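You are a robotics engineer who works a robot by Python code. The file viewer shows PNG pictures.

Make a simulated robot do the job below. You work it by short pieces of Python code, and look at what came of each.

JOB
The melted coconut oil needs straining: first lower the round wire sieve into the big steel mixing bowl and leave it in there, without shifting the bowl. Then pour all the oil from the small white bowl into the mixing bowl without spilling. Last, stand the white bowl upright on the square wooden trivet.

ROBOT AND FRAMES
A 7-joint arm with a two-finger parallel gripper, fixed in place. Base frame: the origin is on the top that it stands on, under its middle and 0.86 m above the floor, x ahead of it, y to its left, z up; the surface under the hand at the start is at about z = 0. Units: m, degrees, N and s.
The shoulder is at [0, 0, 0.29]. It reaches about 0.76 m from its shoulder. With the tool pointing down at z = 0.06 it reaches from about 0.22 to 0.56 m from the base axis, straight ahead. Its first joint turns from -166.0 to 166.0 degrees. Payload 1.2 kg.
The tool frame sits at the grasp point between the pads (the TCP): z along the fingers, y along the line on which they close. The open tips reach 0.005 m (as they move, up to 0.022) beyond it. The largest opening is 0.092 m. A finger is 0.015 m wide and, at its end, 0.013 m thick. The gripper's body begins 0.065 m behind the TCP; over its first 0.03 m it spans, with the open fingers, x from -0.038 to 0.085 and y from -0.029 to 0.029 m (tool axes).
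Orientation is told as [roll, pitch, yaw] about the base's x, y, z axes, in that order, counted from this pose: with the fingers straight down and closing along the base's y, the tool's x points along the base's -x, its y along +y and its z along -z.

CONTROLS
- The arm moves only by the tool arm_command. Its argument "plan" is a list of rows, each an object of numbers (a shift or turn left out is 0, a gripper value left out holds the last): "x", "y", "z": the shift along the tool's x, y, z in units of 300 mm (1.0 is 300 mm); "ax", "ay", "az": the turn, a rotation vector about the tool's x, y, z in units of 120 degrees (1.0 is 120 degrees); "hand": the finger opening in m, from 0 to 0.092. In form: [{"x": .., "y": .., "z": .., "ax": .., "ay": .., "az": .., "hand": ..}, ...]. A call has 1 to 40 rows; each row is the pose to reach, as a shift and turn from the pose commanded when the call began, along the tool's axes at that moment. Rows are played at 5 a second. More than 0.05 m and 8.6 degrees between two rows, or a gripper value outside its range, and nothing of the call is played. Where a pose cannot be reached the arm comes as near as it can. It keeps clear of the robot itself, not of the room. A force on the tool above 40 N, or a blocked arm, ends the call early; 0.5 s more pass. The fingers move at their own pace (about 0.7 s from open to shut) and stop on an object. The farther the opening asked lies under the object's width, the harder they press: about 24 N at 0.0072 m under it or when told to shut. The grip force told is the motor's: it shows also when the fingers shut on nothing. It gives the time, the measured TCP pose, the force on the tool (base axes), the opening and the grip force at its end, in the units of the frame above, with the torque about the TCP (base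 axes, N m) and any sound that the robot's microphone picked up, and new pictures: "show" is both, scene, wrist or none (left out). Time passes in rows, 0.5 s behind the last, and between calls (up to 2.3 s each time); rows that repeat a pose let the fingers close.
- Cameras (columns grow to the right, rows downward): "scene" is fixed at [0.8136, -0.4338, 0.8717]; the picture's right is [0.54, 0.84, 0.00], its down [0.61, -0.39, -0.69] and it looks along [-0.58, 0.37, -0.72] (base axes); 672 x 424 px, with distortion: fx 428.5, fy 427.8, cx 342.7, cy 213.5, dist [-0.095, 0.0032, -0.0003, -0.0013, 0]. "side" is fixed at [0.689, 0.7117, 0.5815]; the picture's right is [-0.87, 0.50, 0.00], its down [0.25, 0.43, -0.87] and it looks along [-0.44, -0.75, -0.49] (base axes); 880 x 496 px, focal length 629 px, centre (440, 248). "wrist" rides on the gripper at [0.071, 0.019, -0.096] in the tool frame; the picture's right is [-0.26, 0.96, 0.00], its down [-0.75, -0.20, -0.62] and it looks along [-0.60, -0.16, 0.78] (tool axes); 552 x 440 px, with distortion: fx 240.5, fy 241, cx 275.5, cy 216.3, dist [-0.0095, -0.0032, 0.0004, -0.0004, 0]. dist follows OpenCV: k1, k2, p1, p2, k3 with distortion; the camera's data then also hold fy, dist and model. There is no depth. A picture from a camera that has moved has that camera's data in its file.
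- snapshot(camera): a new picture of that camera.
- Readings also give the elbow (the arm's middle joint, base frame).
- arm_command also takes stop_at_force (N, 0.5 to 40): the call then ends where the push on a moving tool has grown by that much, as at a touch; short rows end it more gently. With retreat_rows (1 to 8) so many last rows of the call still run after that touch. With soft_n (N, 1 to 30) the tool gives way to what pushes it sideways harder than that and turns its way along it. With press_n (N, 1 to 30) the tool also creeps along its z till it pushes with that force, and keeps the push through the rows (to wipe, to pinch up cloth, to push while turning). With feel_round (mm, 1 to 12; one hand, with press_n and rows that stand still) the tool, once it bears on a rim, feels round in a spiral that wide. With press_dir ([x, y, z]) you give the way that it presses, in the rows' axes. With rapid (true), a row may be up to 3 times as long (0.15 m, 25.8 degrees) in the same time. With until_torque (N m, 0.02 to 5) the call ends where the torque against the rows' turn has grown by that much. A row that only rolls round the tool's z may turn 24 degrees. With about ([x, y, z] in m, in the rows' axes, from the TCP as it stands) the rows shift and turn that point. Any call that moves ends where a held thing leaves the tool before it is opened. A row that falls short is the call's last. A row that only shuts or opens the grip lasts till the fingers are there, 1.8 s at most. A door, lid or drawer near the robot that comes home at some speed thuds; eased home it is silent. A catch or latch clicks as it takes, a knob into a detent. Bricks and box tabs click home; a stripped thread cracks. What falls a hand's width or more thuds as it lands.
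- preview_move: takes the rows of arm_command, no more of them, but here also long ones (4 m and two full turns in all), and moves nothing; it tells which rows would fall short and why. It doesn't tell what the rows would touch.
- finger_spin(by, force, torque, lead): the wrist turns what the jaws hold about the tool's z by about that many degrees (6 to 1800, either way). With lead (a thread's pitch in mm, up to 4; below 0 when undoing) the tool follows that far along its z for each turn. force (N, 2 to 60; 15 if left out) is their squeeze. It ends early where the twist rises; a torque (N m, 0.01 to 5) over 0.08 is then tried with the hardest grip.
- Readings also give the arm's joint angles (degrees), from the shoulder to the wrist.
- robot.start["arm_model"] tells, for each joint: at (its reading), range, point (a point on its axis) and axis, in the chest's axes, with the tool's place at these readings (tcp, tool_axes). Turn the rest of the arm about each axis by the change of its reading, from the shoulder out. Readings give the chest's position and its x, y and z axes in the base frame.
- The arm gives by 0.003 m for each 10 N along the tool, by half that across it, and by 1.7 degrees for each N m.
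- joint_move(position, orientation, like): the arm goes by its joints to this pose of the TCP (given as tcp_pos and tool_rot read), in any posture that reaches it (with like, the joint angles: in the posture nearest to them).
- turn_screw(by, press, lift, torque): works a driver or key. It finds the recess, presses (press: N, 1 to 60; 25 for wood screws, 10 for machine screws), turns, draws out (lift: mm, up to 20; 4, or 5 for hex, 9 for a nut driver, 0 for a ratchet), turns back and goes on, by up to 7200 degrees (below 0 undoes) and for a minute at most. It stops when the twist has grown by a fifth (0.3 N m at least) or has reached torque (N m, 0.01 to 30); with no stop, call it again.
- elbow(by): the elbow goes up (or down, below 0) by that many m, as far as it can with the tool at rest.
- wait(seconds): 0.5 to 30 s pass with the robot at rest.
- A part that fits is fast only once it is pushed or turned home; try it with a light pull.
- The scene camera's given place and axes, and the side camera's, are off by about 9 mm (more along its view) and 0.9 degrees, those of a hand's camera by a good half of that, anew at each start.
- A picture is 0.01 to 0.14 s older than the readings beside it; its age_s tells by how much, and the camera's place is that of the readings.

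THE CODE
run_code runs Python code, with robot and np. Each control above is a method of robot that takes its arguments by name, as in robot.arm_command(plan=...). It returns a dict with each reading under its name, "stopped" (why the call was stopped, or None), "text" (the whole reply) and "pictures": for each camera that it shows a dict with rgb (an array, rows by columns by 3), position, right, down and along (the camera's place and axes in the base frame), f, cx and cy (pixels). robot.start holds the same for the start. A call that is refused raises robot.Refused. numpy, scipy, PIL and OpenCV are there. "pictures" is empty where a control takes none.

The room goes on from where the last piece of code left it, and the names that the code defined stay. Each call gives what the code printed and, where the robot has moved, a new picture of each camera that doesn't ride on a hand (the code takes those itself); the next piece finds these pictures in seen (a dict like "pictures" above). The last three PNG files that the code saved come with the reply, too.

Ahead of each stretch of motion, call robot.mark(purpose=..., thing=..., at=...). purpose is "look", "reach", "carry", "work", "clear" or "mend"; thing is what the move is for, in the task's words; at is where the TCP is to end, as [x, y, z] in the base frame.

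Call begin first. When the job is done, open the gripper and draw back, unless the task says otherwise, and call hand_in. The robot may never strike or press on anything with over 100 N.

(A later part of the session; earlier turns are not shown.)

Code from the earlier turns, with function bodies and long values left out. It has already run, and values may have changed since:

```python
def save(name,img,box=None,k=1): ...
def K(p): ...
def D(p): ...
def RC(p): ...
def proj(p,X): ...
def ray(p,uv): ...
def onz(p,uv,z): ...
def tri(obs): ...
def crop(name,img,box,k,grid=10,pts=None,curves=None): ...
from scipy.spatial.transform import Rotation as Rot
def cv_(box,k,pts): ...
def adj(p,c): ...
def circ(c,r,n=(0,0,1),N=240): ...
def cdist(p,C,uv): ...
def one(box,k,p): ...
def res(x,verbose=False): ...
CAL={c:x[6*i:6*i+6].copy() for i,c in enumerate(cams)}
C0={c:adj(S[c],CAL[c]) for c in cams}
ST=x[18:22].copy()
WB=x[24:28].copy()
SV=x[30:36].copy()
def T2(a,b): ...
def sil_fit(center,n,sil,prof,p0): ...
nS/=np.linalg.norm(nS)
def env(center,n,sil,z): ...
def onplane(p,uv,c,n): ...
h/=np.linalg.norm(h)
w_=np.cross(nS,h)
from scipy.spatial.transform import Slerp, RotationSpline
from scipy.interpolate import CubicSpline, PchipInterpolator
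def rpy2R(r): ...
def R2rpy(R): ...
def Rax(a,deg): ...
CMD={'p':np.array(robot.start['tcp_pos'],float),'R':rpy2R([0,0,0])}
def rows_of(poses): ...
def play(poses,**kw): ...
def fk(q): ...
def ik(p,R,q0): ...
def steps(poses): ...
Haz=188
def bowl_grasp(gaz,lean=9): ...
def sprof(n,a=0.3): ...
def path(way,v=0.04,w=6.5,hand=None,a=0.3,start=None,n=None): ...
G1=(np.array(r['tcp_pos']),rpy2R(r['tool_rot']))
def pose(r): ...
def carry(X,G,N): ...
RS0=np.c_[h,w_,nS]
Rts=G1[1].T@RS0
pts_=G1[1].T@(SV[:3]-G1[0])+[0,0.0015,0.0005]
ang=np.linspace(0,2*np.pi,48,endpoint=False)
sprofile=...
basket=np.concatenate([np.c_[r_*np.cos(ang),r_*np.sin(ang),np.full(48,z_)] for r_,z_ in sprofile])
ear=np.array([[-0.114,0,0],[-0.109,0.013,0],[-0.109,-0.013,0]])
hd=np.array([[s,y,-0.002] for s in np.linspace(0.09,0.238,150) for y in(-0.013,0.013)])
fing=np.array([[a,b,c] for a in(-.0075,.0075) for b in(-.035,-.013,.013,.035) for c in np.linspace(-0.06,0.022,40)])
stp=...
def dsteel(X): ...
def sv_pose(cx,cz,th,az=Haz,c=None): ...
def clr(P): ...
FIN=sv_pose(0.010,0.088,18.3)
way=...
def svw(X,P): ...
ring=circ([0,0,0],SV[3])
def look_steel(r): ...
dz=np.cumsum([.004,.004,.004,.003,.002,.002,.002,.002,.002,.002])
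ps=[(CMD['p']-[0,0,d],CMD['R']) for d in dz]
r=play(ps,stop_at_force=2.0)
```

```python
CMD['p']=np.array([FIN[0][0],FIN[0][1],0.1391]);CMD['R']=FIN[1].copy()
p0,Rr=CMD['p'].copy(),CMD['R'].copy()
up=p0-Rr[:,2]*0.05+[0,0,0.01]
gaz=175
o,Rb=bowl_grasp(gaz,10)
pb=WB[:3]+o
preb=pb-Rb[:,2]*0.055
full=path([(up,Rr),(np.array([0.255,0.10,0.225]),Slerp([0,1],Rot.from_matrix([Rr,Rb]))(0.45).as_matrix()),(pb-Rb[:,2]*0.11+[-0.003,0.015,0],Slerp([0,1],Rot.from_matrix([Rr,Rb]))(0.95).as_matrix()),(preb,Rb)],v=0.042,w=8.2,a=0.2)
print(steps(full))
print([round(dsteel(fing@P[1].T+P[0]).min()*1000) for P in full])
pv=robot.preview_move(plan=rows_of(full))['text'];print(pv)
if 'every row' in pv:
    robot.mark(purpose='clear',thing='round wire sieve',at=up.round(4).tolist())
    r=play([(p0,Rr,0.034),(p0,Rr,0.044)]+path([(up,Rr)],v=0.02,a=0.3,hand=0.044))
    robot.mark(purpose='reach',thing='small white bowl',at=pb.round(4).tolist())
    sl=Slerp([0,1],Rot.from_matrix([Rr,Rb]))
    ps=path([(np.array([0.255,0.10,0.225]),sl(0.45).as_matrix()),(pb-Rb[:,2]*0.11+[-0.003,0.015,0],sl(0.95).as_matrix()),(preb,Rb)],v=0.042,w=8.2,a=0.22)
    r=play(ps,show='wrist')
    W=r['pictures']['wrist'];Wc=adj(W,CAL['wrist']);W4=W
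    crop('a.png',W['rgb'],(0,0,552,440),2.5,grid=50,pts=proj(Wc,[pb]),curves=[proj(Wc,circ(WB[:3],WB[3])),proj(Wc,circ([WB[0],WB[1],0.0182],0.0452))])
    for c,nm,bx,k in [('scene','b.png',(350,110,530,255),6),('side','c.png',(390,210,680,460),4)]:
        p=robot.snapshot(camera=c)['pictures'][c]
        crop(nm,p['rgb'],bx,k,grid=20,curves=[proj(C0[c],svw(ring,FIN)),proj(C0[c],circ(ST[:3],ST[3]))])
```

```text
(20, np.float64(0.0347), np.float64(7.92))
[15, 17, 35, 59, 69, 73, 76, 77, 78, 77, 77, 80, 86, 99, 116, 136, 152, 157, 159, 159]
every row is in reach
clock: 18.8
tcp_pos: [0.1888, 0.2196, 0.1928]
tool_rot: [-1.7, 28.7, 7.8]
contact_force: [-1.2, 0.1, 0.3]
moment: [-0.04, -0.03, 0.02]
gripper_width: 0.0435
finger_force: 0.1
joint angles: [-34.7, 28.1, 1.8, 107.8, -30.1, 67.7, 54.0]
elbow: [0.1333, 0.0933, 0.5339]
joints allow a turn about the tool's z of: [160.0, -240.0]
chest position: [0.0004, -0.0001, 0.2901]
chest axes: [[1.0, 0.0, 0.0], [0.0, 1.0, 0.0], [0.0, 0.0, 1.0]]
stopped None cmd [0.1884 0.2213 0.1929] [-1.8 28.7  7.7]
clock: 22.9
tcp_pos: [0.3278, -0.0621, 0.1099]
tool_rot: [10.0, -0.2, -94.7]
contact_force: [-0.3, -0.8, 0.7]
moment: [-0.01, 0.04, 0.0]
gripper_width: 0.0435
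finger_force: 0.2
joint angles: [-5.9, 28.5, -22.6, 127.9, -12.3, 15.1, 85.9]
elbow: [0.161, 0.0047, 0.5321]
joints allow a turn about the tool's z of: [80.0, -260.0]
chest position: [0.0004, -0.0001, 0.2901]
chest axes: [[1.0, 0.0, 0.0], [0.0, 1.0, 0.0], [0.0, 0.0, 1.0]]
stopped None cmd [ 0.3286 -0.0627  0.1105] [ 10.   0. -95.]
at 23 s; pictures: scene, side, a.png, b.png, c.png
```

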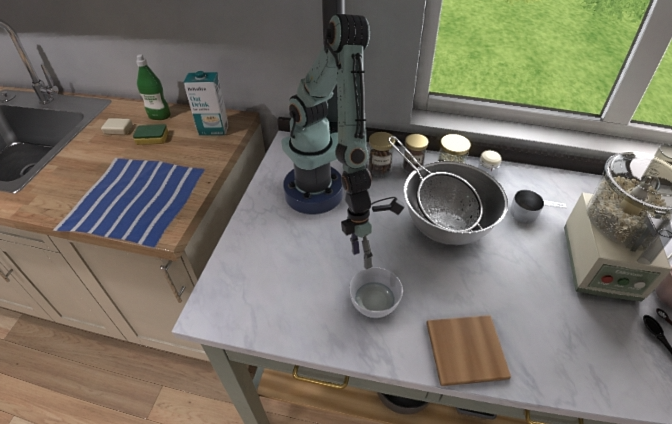

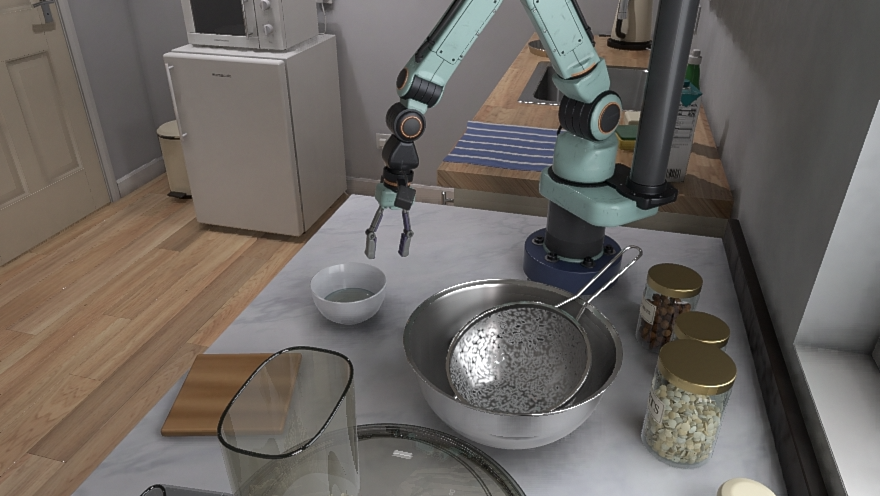

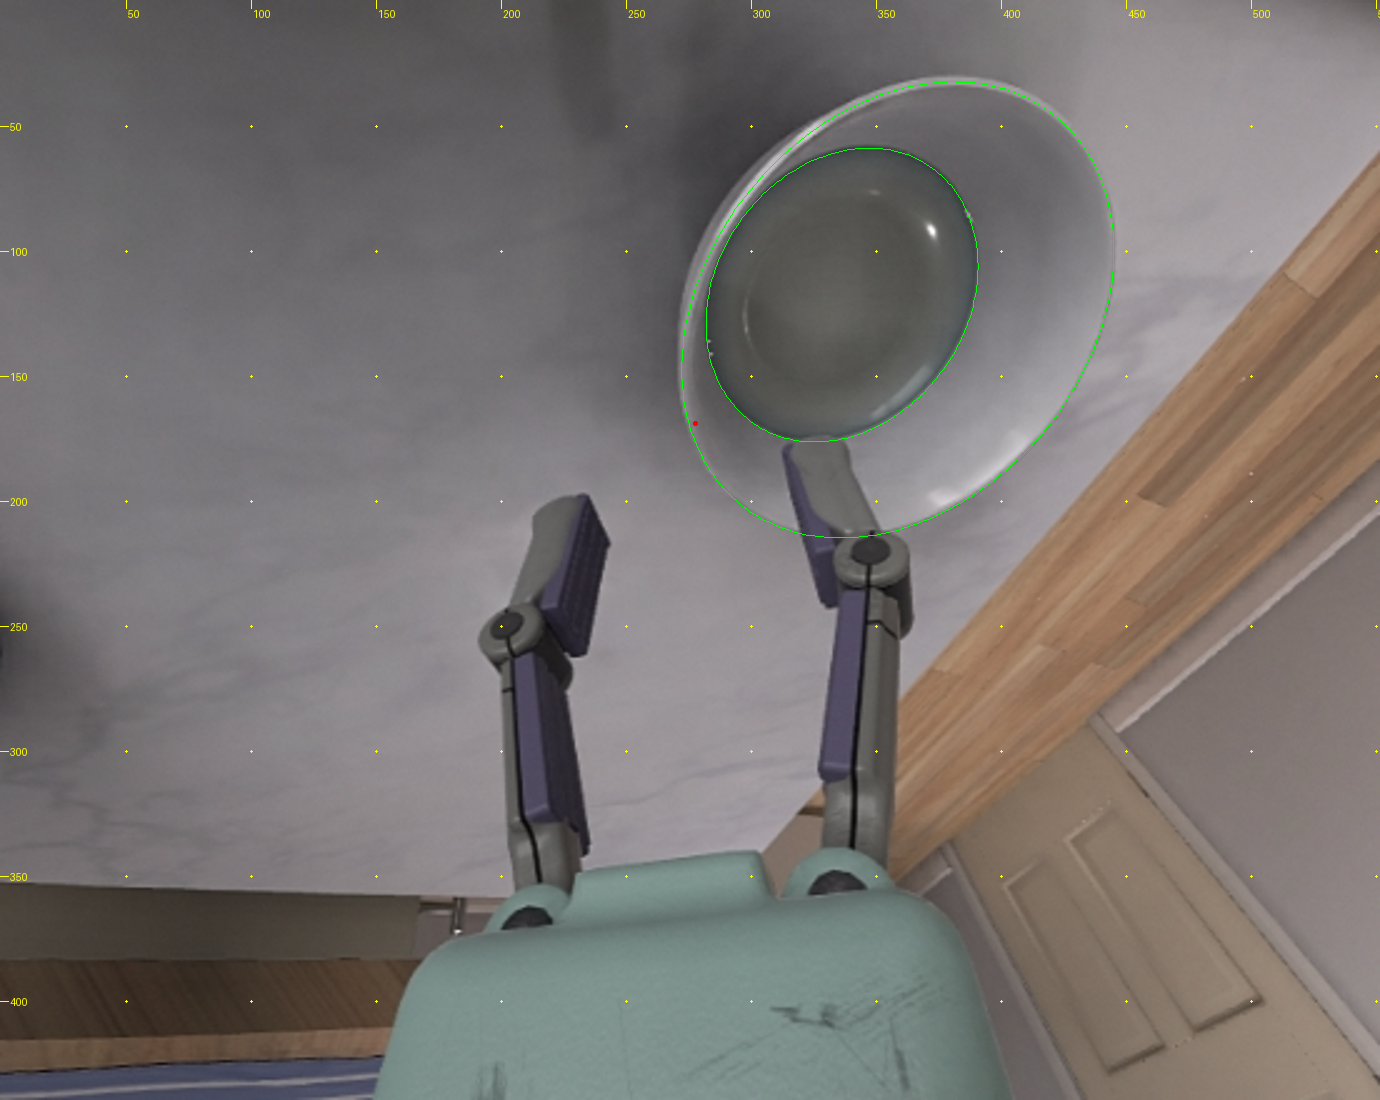

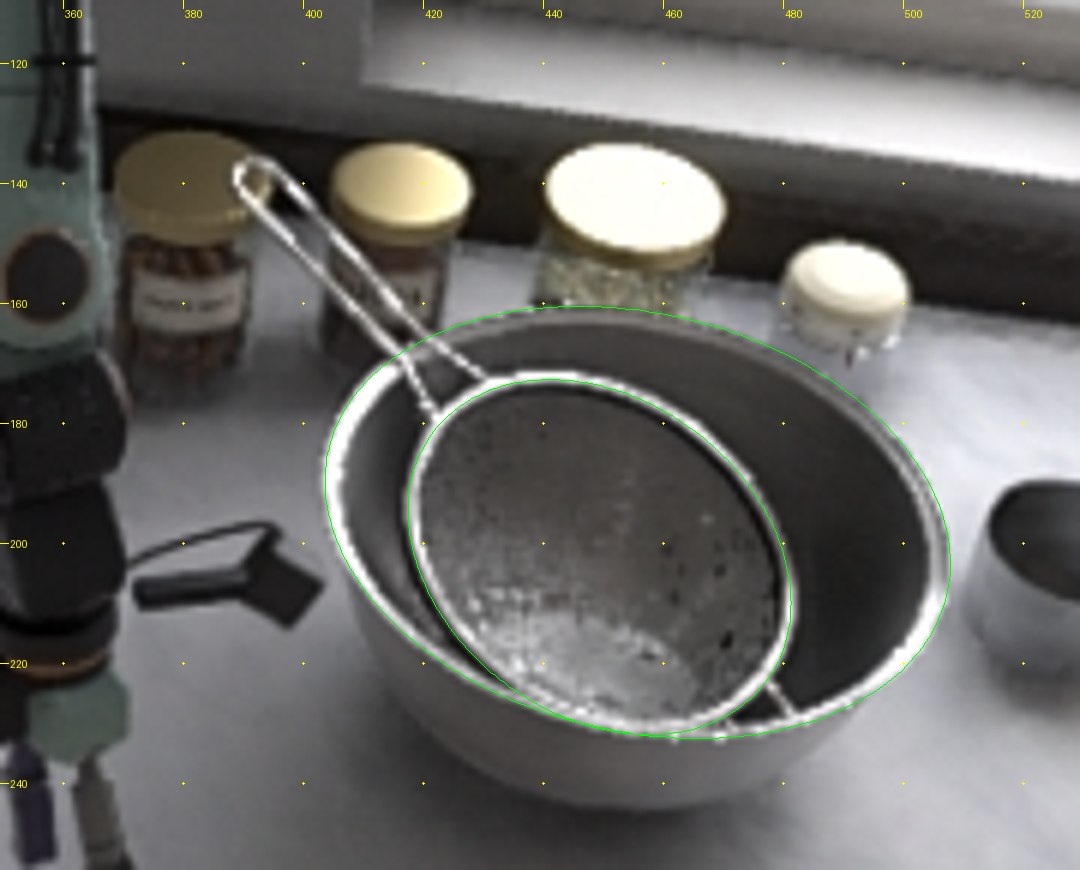

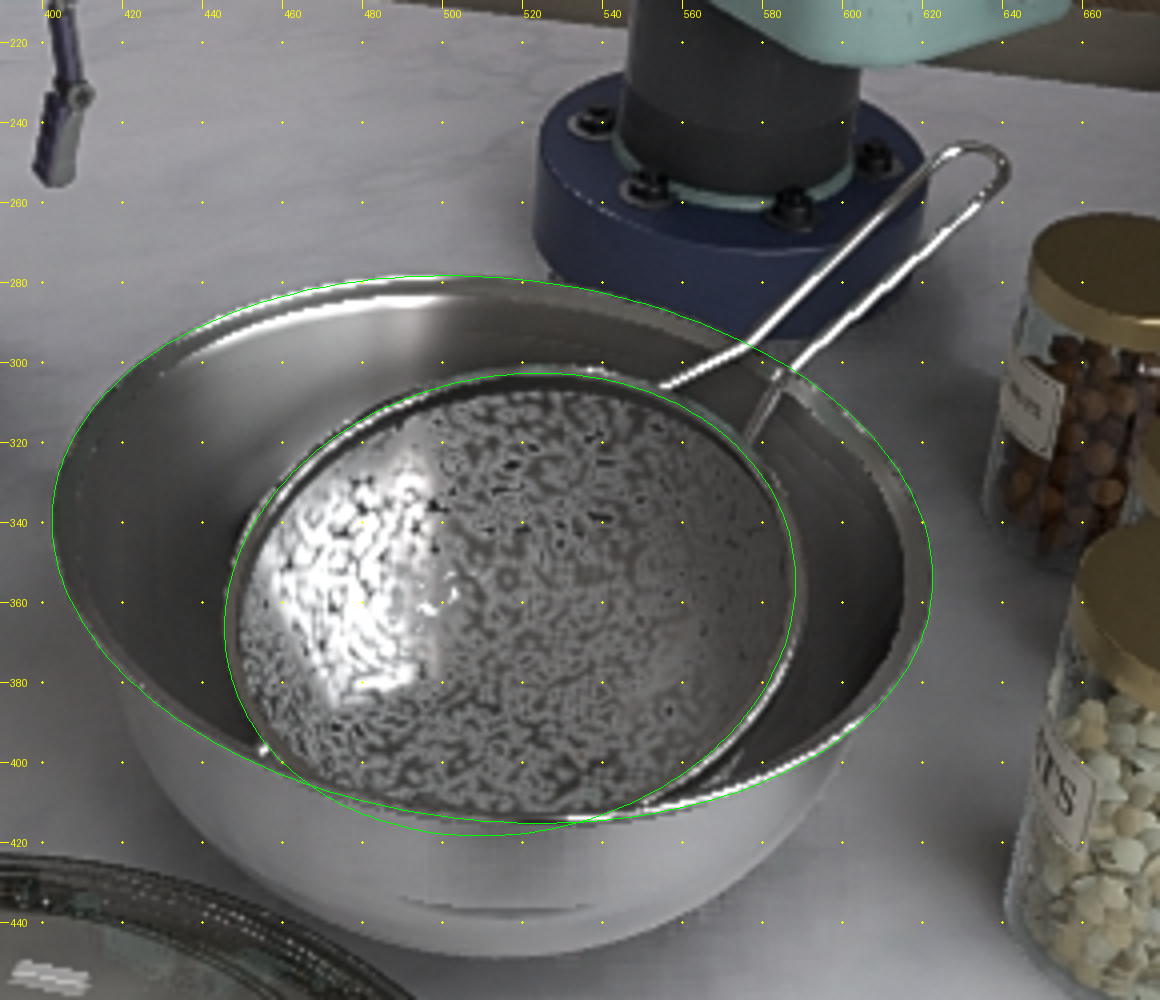

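```python
from scipy.spatial import cKDTree
# oil volume against tilt
gx=np.arange(-0.06,0.06,0.001);gz=np.arange(0.0055,0.0584,0.001)
GX,GY,GZ=np.meshgrid(gx,gx,gz,indexing='ij')
rin=np.interp(GZ,[0.005,0.010,0.018,0.028,0.038,0.0584],[0.026,0.037,0.045,0.0505,0.053,0.0565])
m=np.hypot(GX,GY)<rin;V0=(m&(GZ<0.0182)).sum()/1000;print('oil ml',V0)
for ph in range(30,90,5):
    c,s=np.cos(np.radians(ph)),np.sin(np.radians(ph))
    print(ph,(m&(GZ*c-GX*s<0.0584*c-0.0565*s)).sum()/1000,end='; ')
wprof=[(0.0597,0),(0.058,-.01),(0.056,-.02),(0.0535,-.03),(0.0495,-.04),(0.043,-.05),(0.033,-.0584),(0,-.0584)]
wbc=np.concatenate([np.c_[r_*np.cos(ang),r_*np.sin(ang),np.full(48,z_)] for r_,z_ in wprof])
handc=np.concatenate([np.array([[a,b,c] for a in(-.009,.009) for b in(-.022,.022) for c in np.linspace(-0.065,0.022,20)]),
  np.array([[a,b,c] for a in np.linspace(-.038,.085,10) for b in np.linspace(-.035,.035,6) for c in np.linspace(-0.12,-0.065,8)]),
  np.concatenate([np.c_[.042*np.cos(ang),.042*np.sin(ang),np.full(48,z_)] for z_ in np.linspace(-0.24,-0.1,25)])])
tree=cKDTree(svw(np.r_[basket,ear,hd,ring],FIN))
daz=-65;dP=np.array([np.cos(np.radians(daz)),np.sin(np.radians(daz)),0]);axP=np.cross([0,0,1],dP)
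SC=svw(np.zeros((1,3)),FIN)[0];print('\nsieve centre',SC)
BG={'o':o.copy(),'R':Rb.copy()}
zl_f=PchipInterpolator([0,20,35,50,65,85,112],[0.212,0.19,0.162,0.138,0.130,0.130,0.145])
bk_f=PchipInterpolator([0,20,50,80,112],[-0.02,0.0,0.014,0.012,0.004])
def pour_pose(ph,lip=None):
    Tl=Rax(axP,ph)
    if lip is None: lip=np.r_[SC[:2]+[0.003,0],zl_f(ph)]-dP*bk_f(ph)
    return lip+Tl@(BG['o']-dP*0.0594),Tl@BG['R']
def bowlw(X,P): return ((X-BG['o'])@BG['R'])@P[1].T+P[0]
def clr2(P):
    A=bowlw(wbc,P);B=handc@P[1].T+P[0]
    return [int(v*1000) for v in (np.abs(dsteel(A)).min(),tree.query(A)[0].min(),np.abs(dsteel(B)).min(),tree.query(B)[0].min())]
q=np.array(r['joint angles'])
for ph in [0,10,20,30,40,50,60,70,80,90,100,106,112]:
    P=pour_pose(ph);q,e=ik(*P,q);print(ph,P[0].round(3),clr2(P),q.round(0),round(e,2))
seq=[(pb,Rb),(pb+[0,0.02,.14],Rb)]+[pour_pose(ph) for ph in [0,10,20,30,40,50,60,70,80,90,100,112,80,40,0]]+[(np.array([0.6005,0.0294,0.2])+o,Rb),(np.array([0.6005,0.0294,0.06])+o,Rb)]
print(robot.preview_move(plan=rows_of(seq))['text'])
```

```text
oil ml 58.197
30 137.755; 35 104.01; 40 76.686; 45 55.628; 50 38.546; 55 25.454; 60 15.375; 65 8.091; 70 3.43; 75 0.84; 80 0.008; 85 0.0; 
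sieve centre [0.2992 0.2356 0.088 ]
0 [0.228 0.276 0.21 ] [54, 51, 63, 71] [-45.  18.  15. 113.  19.  43. 141.] 0.0
10 [0.224 0.286 0.216] [47, 50, 68, 81] [-34.  16.  22. 115.   8.  39. 145.] 0.0
20 [0.222 0.29  0.218] [44, 46, 72, 86] [-23.  15.  27. 119.  -4.  34. 147.] 0.0
30 [0.222 0.291 0.214] [37, 37, 69, 80] [-12.  17.  31. 122. -14.  27. 146.] 0.0
40 [0.223 0.288 0.208] [29, 28, 66, 73] [ -3.  20.  33. 126. -23.  20. 143.] 0.0
50 [0.227 0.28  0.204] [27, 23, 66, 69] [  6.  26.  34. 128. -31.  17. 136.] 0.0
60 [0.232 0.269 0.207] [32, 26, 72, 72] [ 15.  33.  37. 128. -38.  17. 130.] 0.0
70 [0.238 0.255 0.212] [41, 33, 83, 80] [ 23.  42.  41. 128. -42.  19. 125.] 0.0
80 [0.245 0.241 0.216] [50, 42, 74, 82] [ 31.  53.  45. 126. -43.  24. 121.] 0.0
90 [0.252 0.226 0.219] [61, 50, 55, 73] [ 38.  64.  48. 124. -43.  30. 119.] 0.0
100 [0.259 0.21  0.223] [74, 57, 39, 67] [ 42.  75.  51. 121. -44.  36. 119.] 0.0
106 [0.264 0.2   0.225] [78, 61, 31, 64] [ 45.  81.  52. 118. -45.  40. 120.] 0.0
112 [0.269 0.19  0.227] [80, 64, 23, 60] [ 47.  87.  53. 116. -46.  43. 121.] 0.0
every row is in reach
at 23 s; pictures: scene, side
```

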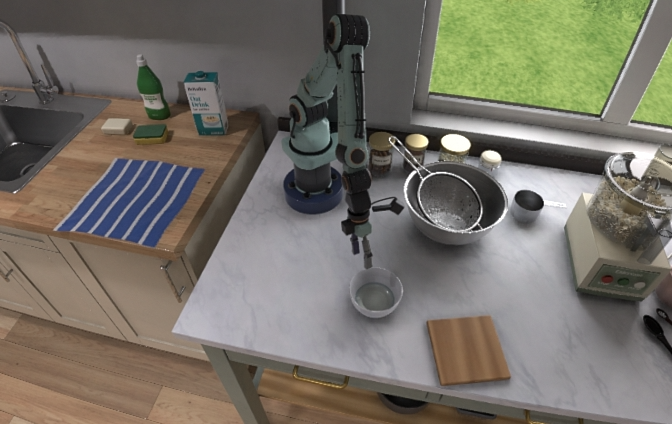

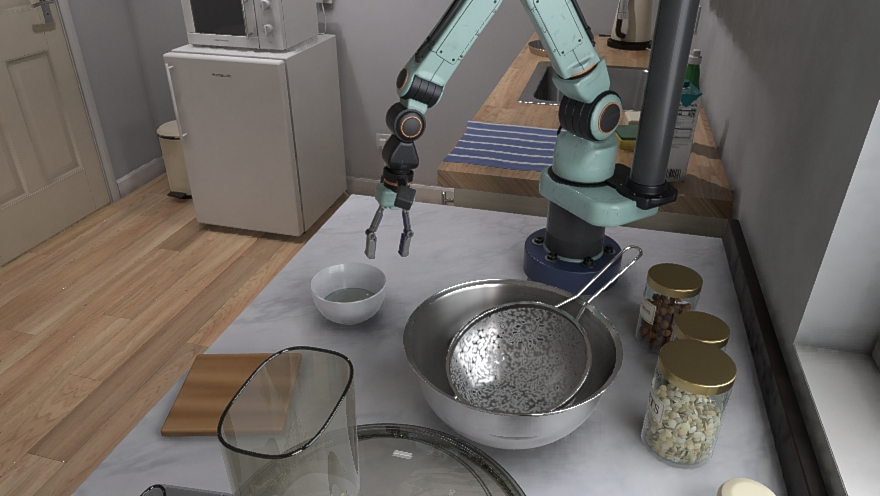

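```python
pb2=pb+[0,0.0005,0]
ps=path([(pb2,Rb)],v=0.018,a=0.4,hand=lambda t:0.028 if t>0.3 else 0.044)
ps+=[(pb2,Rb,0.016),(pb2,Rb,0.0)]
r=play(ps,show='wrist')
G2=pose(r)
def look_white(r,c3=None,n3=(0,0,1),boxes=None):
    N=pose(r)
    rim=bowlw(circ([0,0,0],WB[3]),N)
    W=robot.snapshot(camera='wrist')['pictures']['wrist'];Wc=adj(W,CAL['wrist'])
    crop('a.png',W['rgb'],(0,0,552,440),2.2,grid=50,curves=[proj(Wc,rim)])
    out={'wrist':W}
    for c,nm,hw,k in [('scene','b.png',70,7),('side','c.png',110,4.5)]:
        p=robot.snapshot(camera=c)['pictures'][c];out[c]=p
        u,v=proj(C0[c],rim.mean(0))[0].astype(int)
        crop(nm,p['rgb'],(u-hw,v-hw,u+hw,v+hw),k,grid=20,curves=[proj(C0[c],rim)])
    return out
L1=look_white(r)
```

```text
clock: 25.3
tcp_pos: [0.3388, -0.0639, 0.0566]
tool_rot: [10.1, -0.2, -94.9]
contact_force: [0.4, -1.1, -0.1]
mean force: [0.23, -0.08, 0.8]
moment: [0.09, -0.09, -0.02]
gripper_width: 0.0031
finger_force: 21.4
joint angles: [-3.8, 40.0, -20.2, 124.9, -13.9, 6.4, 86.9]
elbow: [0.2075, 0.0023, 0.4931]
joints allow a turn about the tool's z of: [80.0, -260.0]
chest position: [0.0004, -0.0001, 0.2901]
chest axes: [[1.0, 0.0, 0.0], [0.0, 1.0, 0.0], [0.0, 0.0, 1.0]]
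stopped None cmd [ 0.3381 -0.063   0.0564] [ 10.   0. -95.]
at 25 s; pictures: scene, side, a.png, b.png, c.png
```

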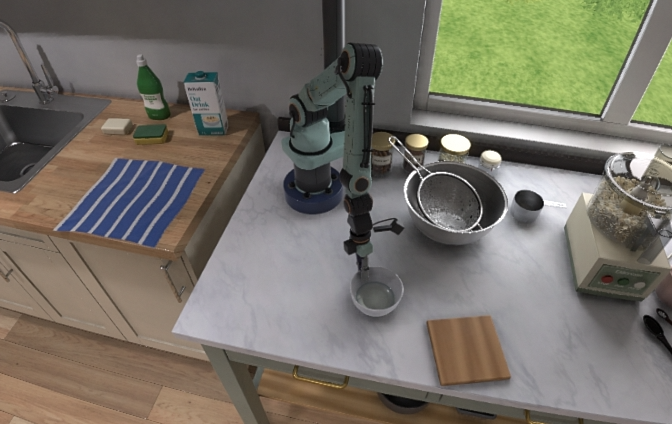

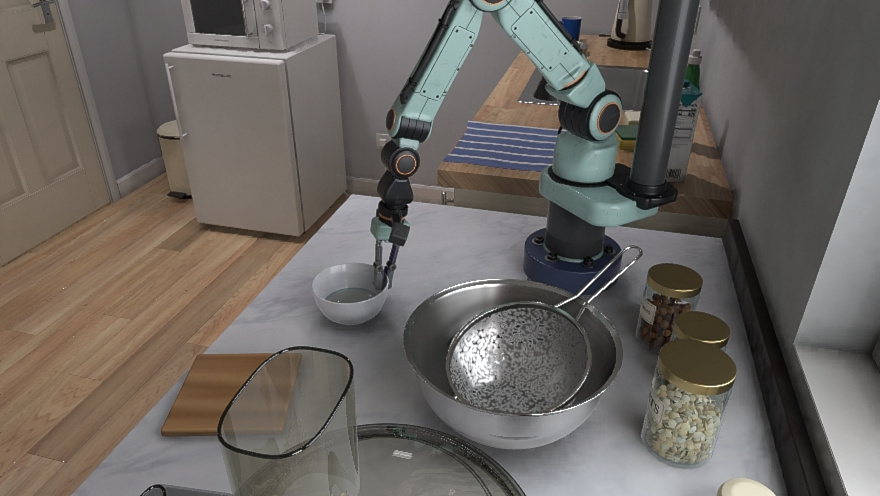

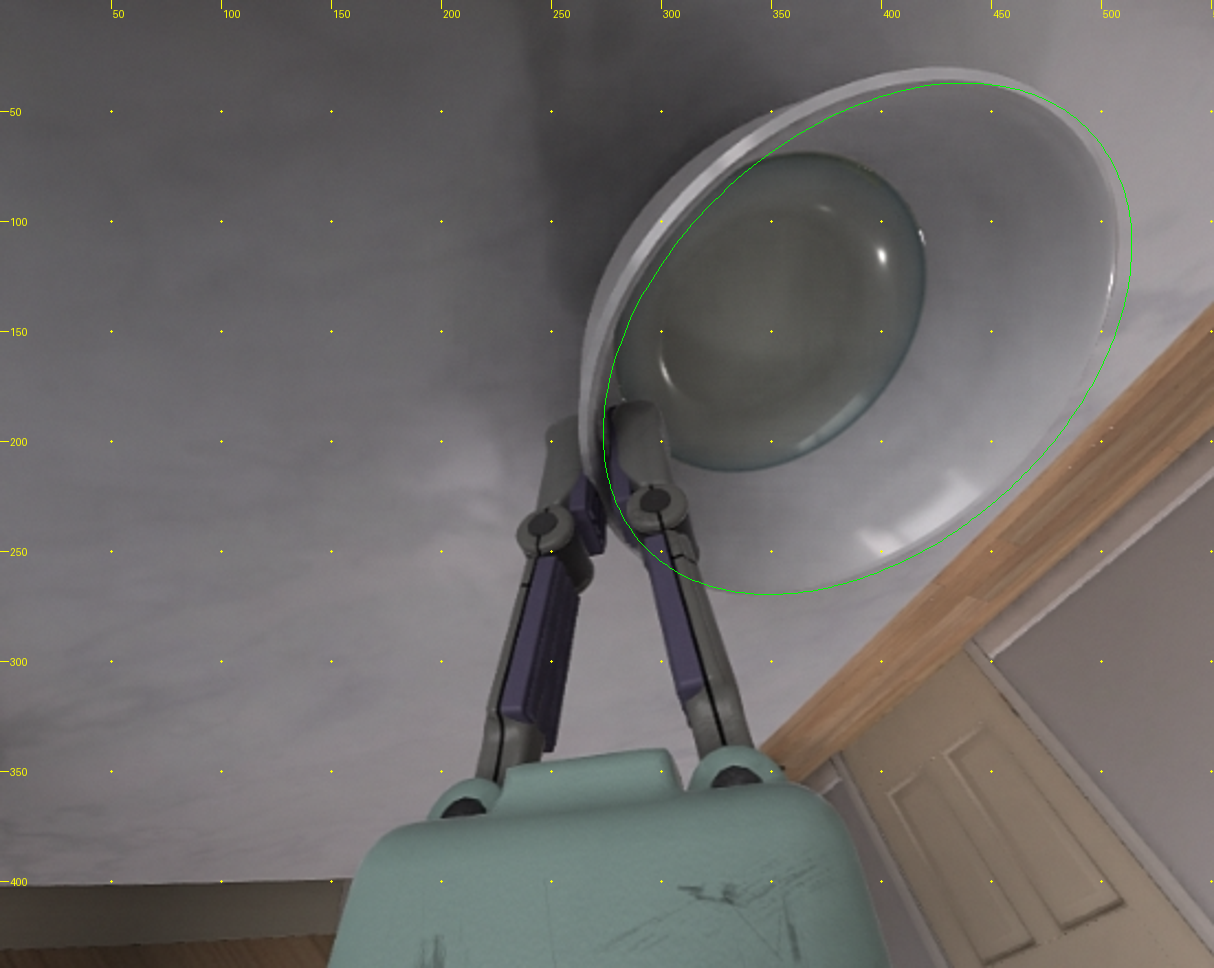

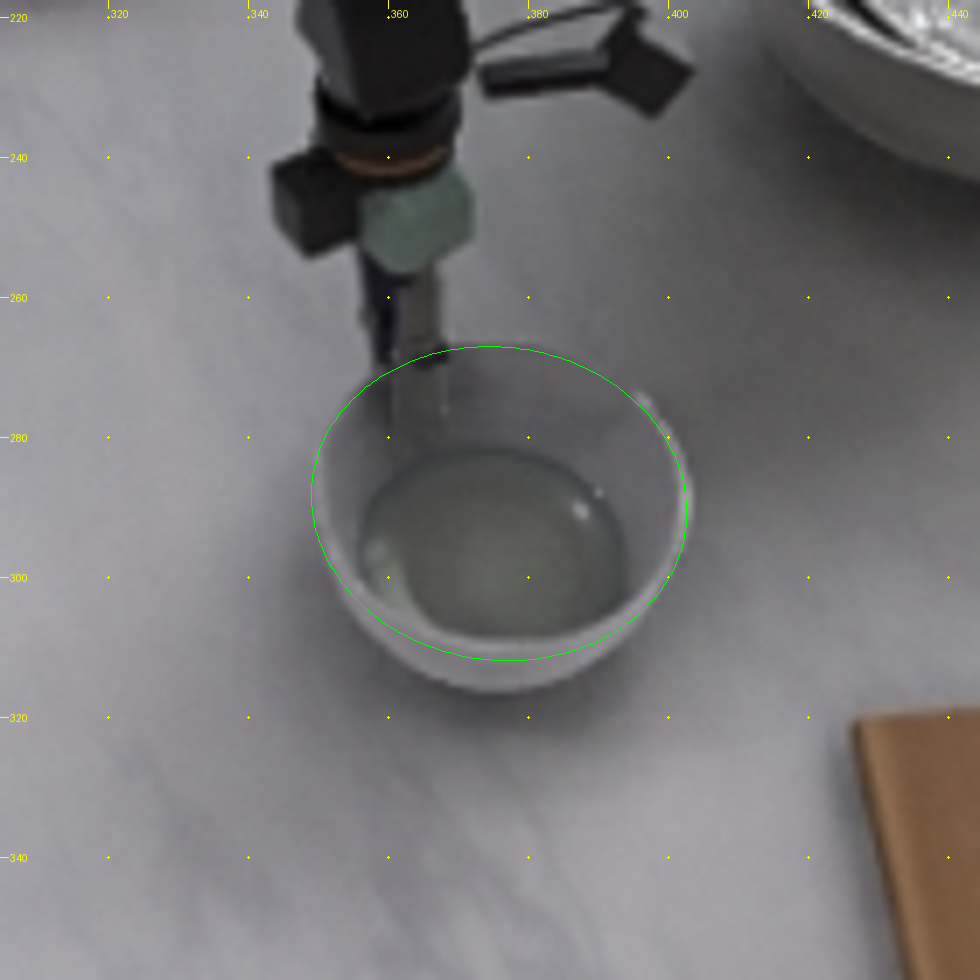

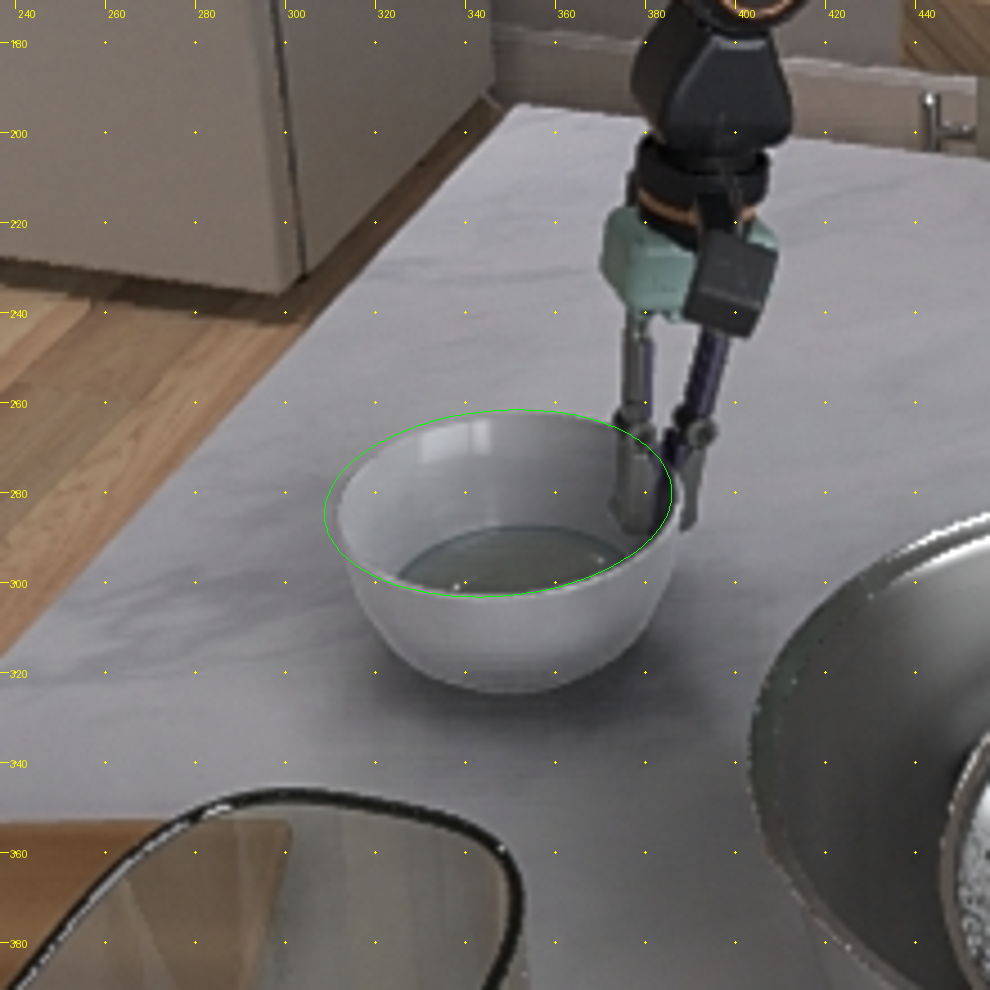

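```python
BG['o']=o+np.array([0.0028,-0.0005,-0.0003])
robot.mark(purpose='carry',thing='small white bowl',at=pour_pose(15)[0].round(4).tolist())
ps=path([(pb2+[0,0.002,0.04],Rb),(pb2+[-0.012,0.04,0.125],Rb)],v=0.02,a=0.4)
print(steps(ps))
r=play(ps)
L2=look_white(r);N2=pose(r)
```

```text
(12, np.float64(0.0184), np.float64(0.0))
clock: 28.0
tcp_pos: [0.3251, -0.0238, 0.1808]
tool_rot: [9.6, -0.3, -94.8]
contact_force: [0.3, 0.1, -3.2]
moment: [-0.01, 0.13, 0.02]
gripper_width: 0.0031
finger_force: 21.6
joint angles: [-12.3, 14.8, -19.4, 126.7, -5.6, 29.5, 92.0]
elbow: [0.1007, 0.0116, 0.5625]
joints allow a turn about the tool's z of: [80.0, -260.0]
chest position: [0.0004, -0.0001, 0.2901]
chest axes: [[1.0, 0.0, 0.0], [0.0, 1.0, 0.0], [0.0, 0.0, 1.0]]
stopped None cmd [ 0.3261 -0.023   0.1814] [ 10.   0. -95.]
at 28 s; pictures: scene, side, a.png, b.png, c.png
```

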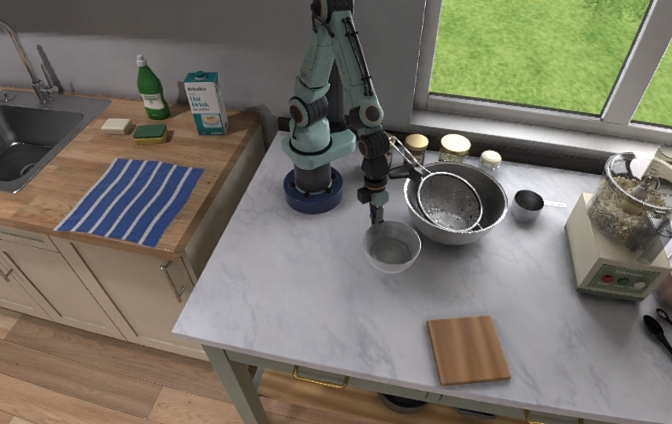

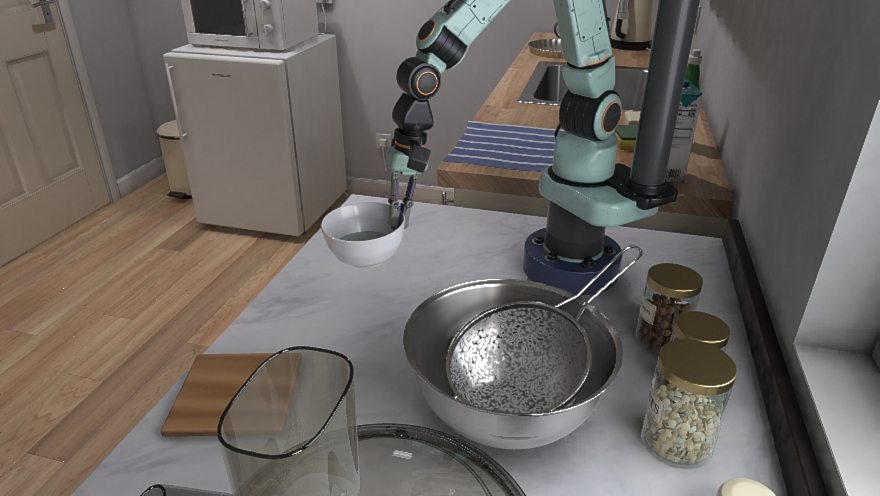

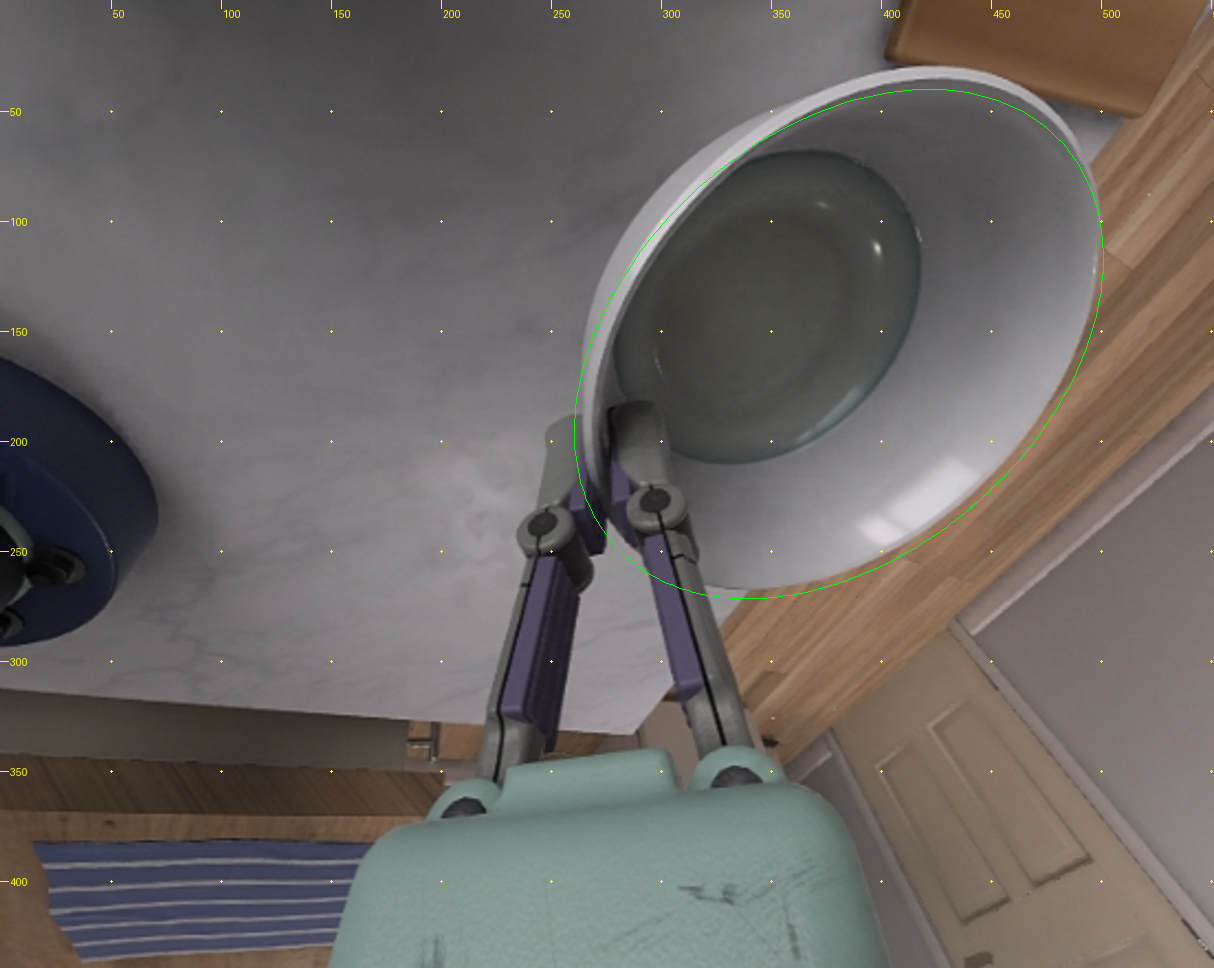

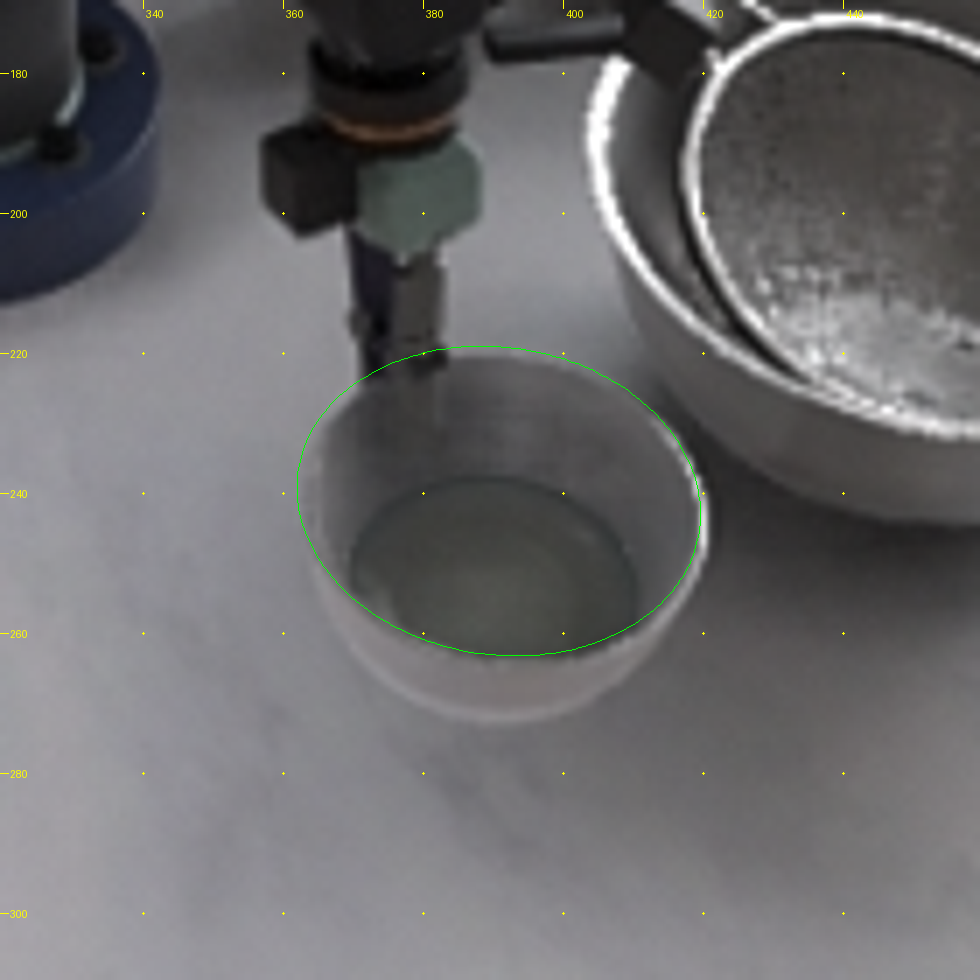

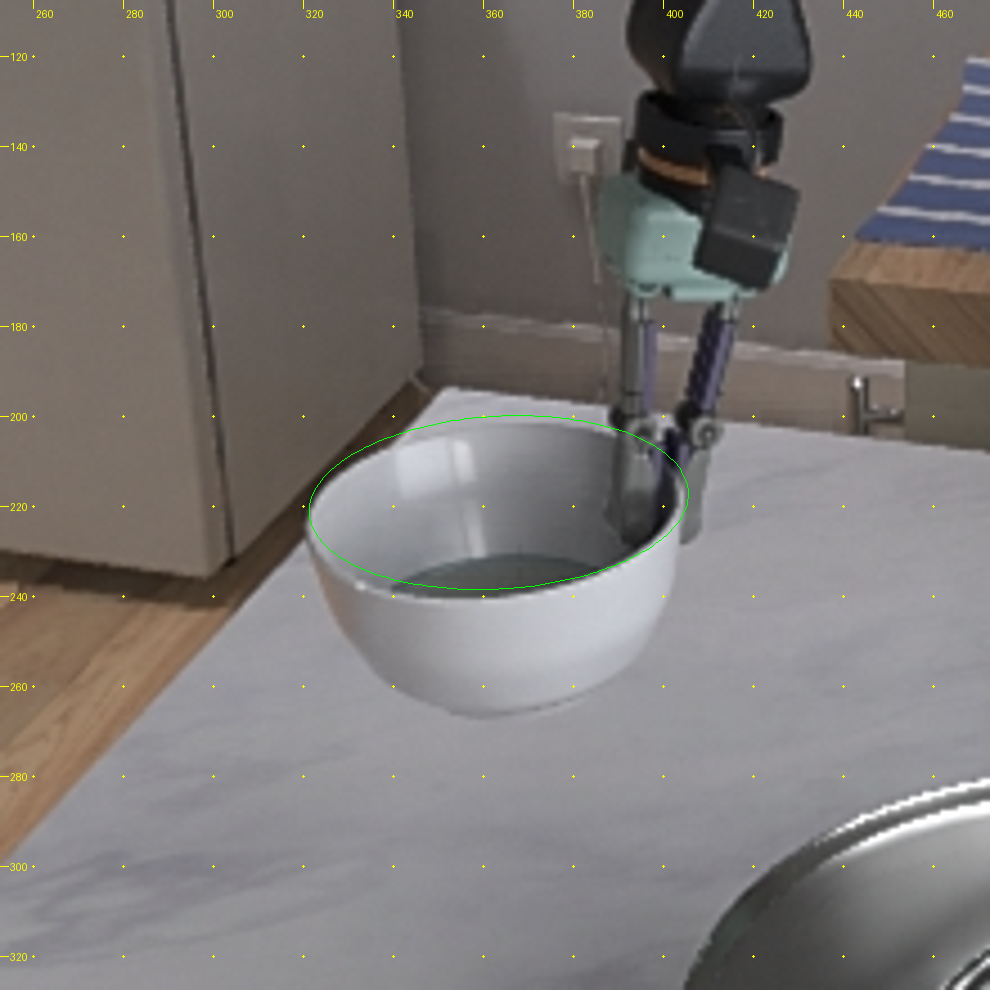

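```python
BG['o']=o+np.array([0.0015,-0.0018,0.001])
way=[(np.array([0.30,0.06,0.218]),Rb),(np.array([0.25,0.21,0.222]),Rax(axP,3)@Rb),pour_pose(18),pour_pose(27),pour_pose(36)]
ps=path(way,v=0.025,w=3.5,a=0.22)
print(steps(ps));cl=np.array([clr2(P) for P in ps]);print(cl.min(0))
pv=robot.preview_move(plan=rows_of(ps))['text'];print(pv)
if 'every row' in pv and cl.min()>20:
    robot.mark(purpose='carry',thing='small white bowl',at=ps[-1][0].round(4).tolist())
    r=play(ps)
    L3=look_white(r)
```

```text
(26, np.float64(0.0245), np.float64(3.44))
[32 31 67 75]
every row is in reach
clock: 33.9
tcp_pos: [0.223, 0.2869, 0.2098]
tool_rot: [-9.9, 30.5, -100.3]
contact_force: [-0.5, 0.4, -2.9]
moment: [-0.01, 0.1, 0.01]
gripper_width: 0.0031
finger_force: 20.8
joint angles: [-27.6, 16.7, 5.7, 124.1, -29.6, 22.1, 146.0]
elbow: [0.0977, 0.053, 0.5579]
joints allow a turn about the tool's z of: [20.0, -320.0]
chest position: [0.0004, -0.0001, 0.2901]
chest axes: [[1.0, 0.0, 0.0], [0.0, 1.0, 0.0], [0.0, 0.0, 1.0]]
stopped None cmd [0.2238 0.2874 0.2099] [ -10.    30.6 -100.5]
at 34 s; pictures: scene, side, a.png, b.png, c.png
```

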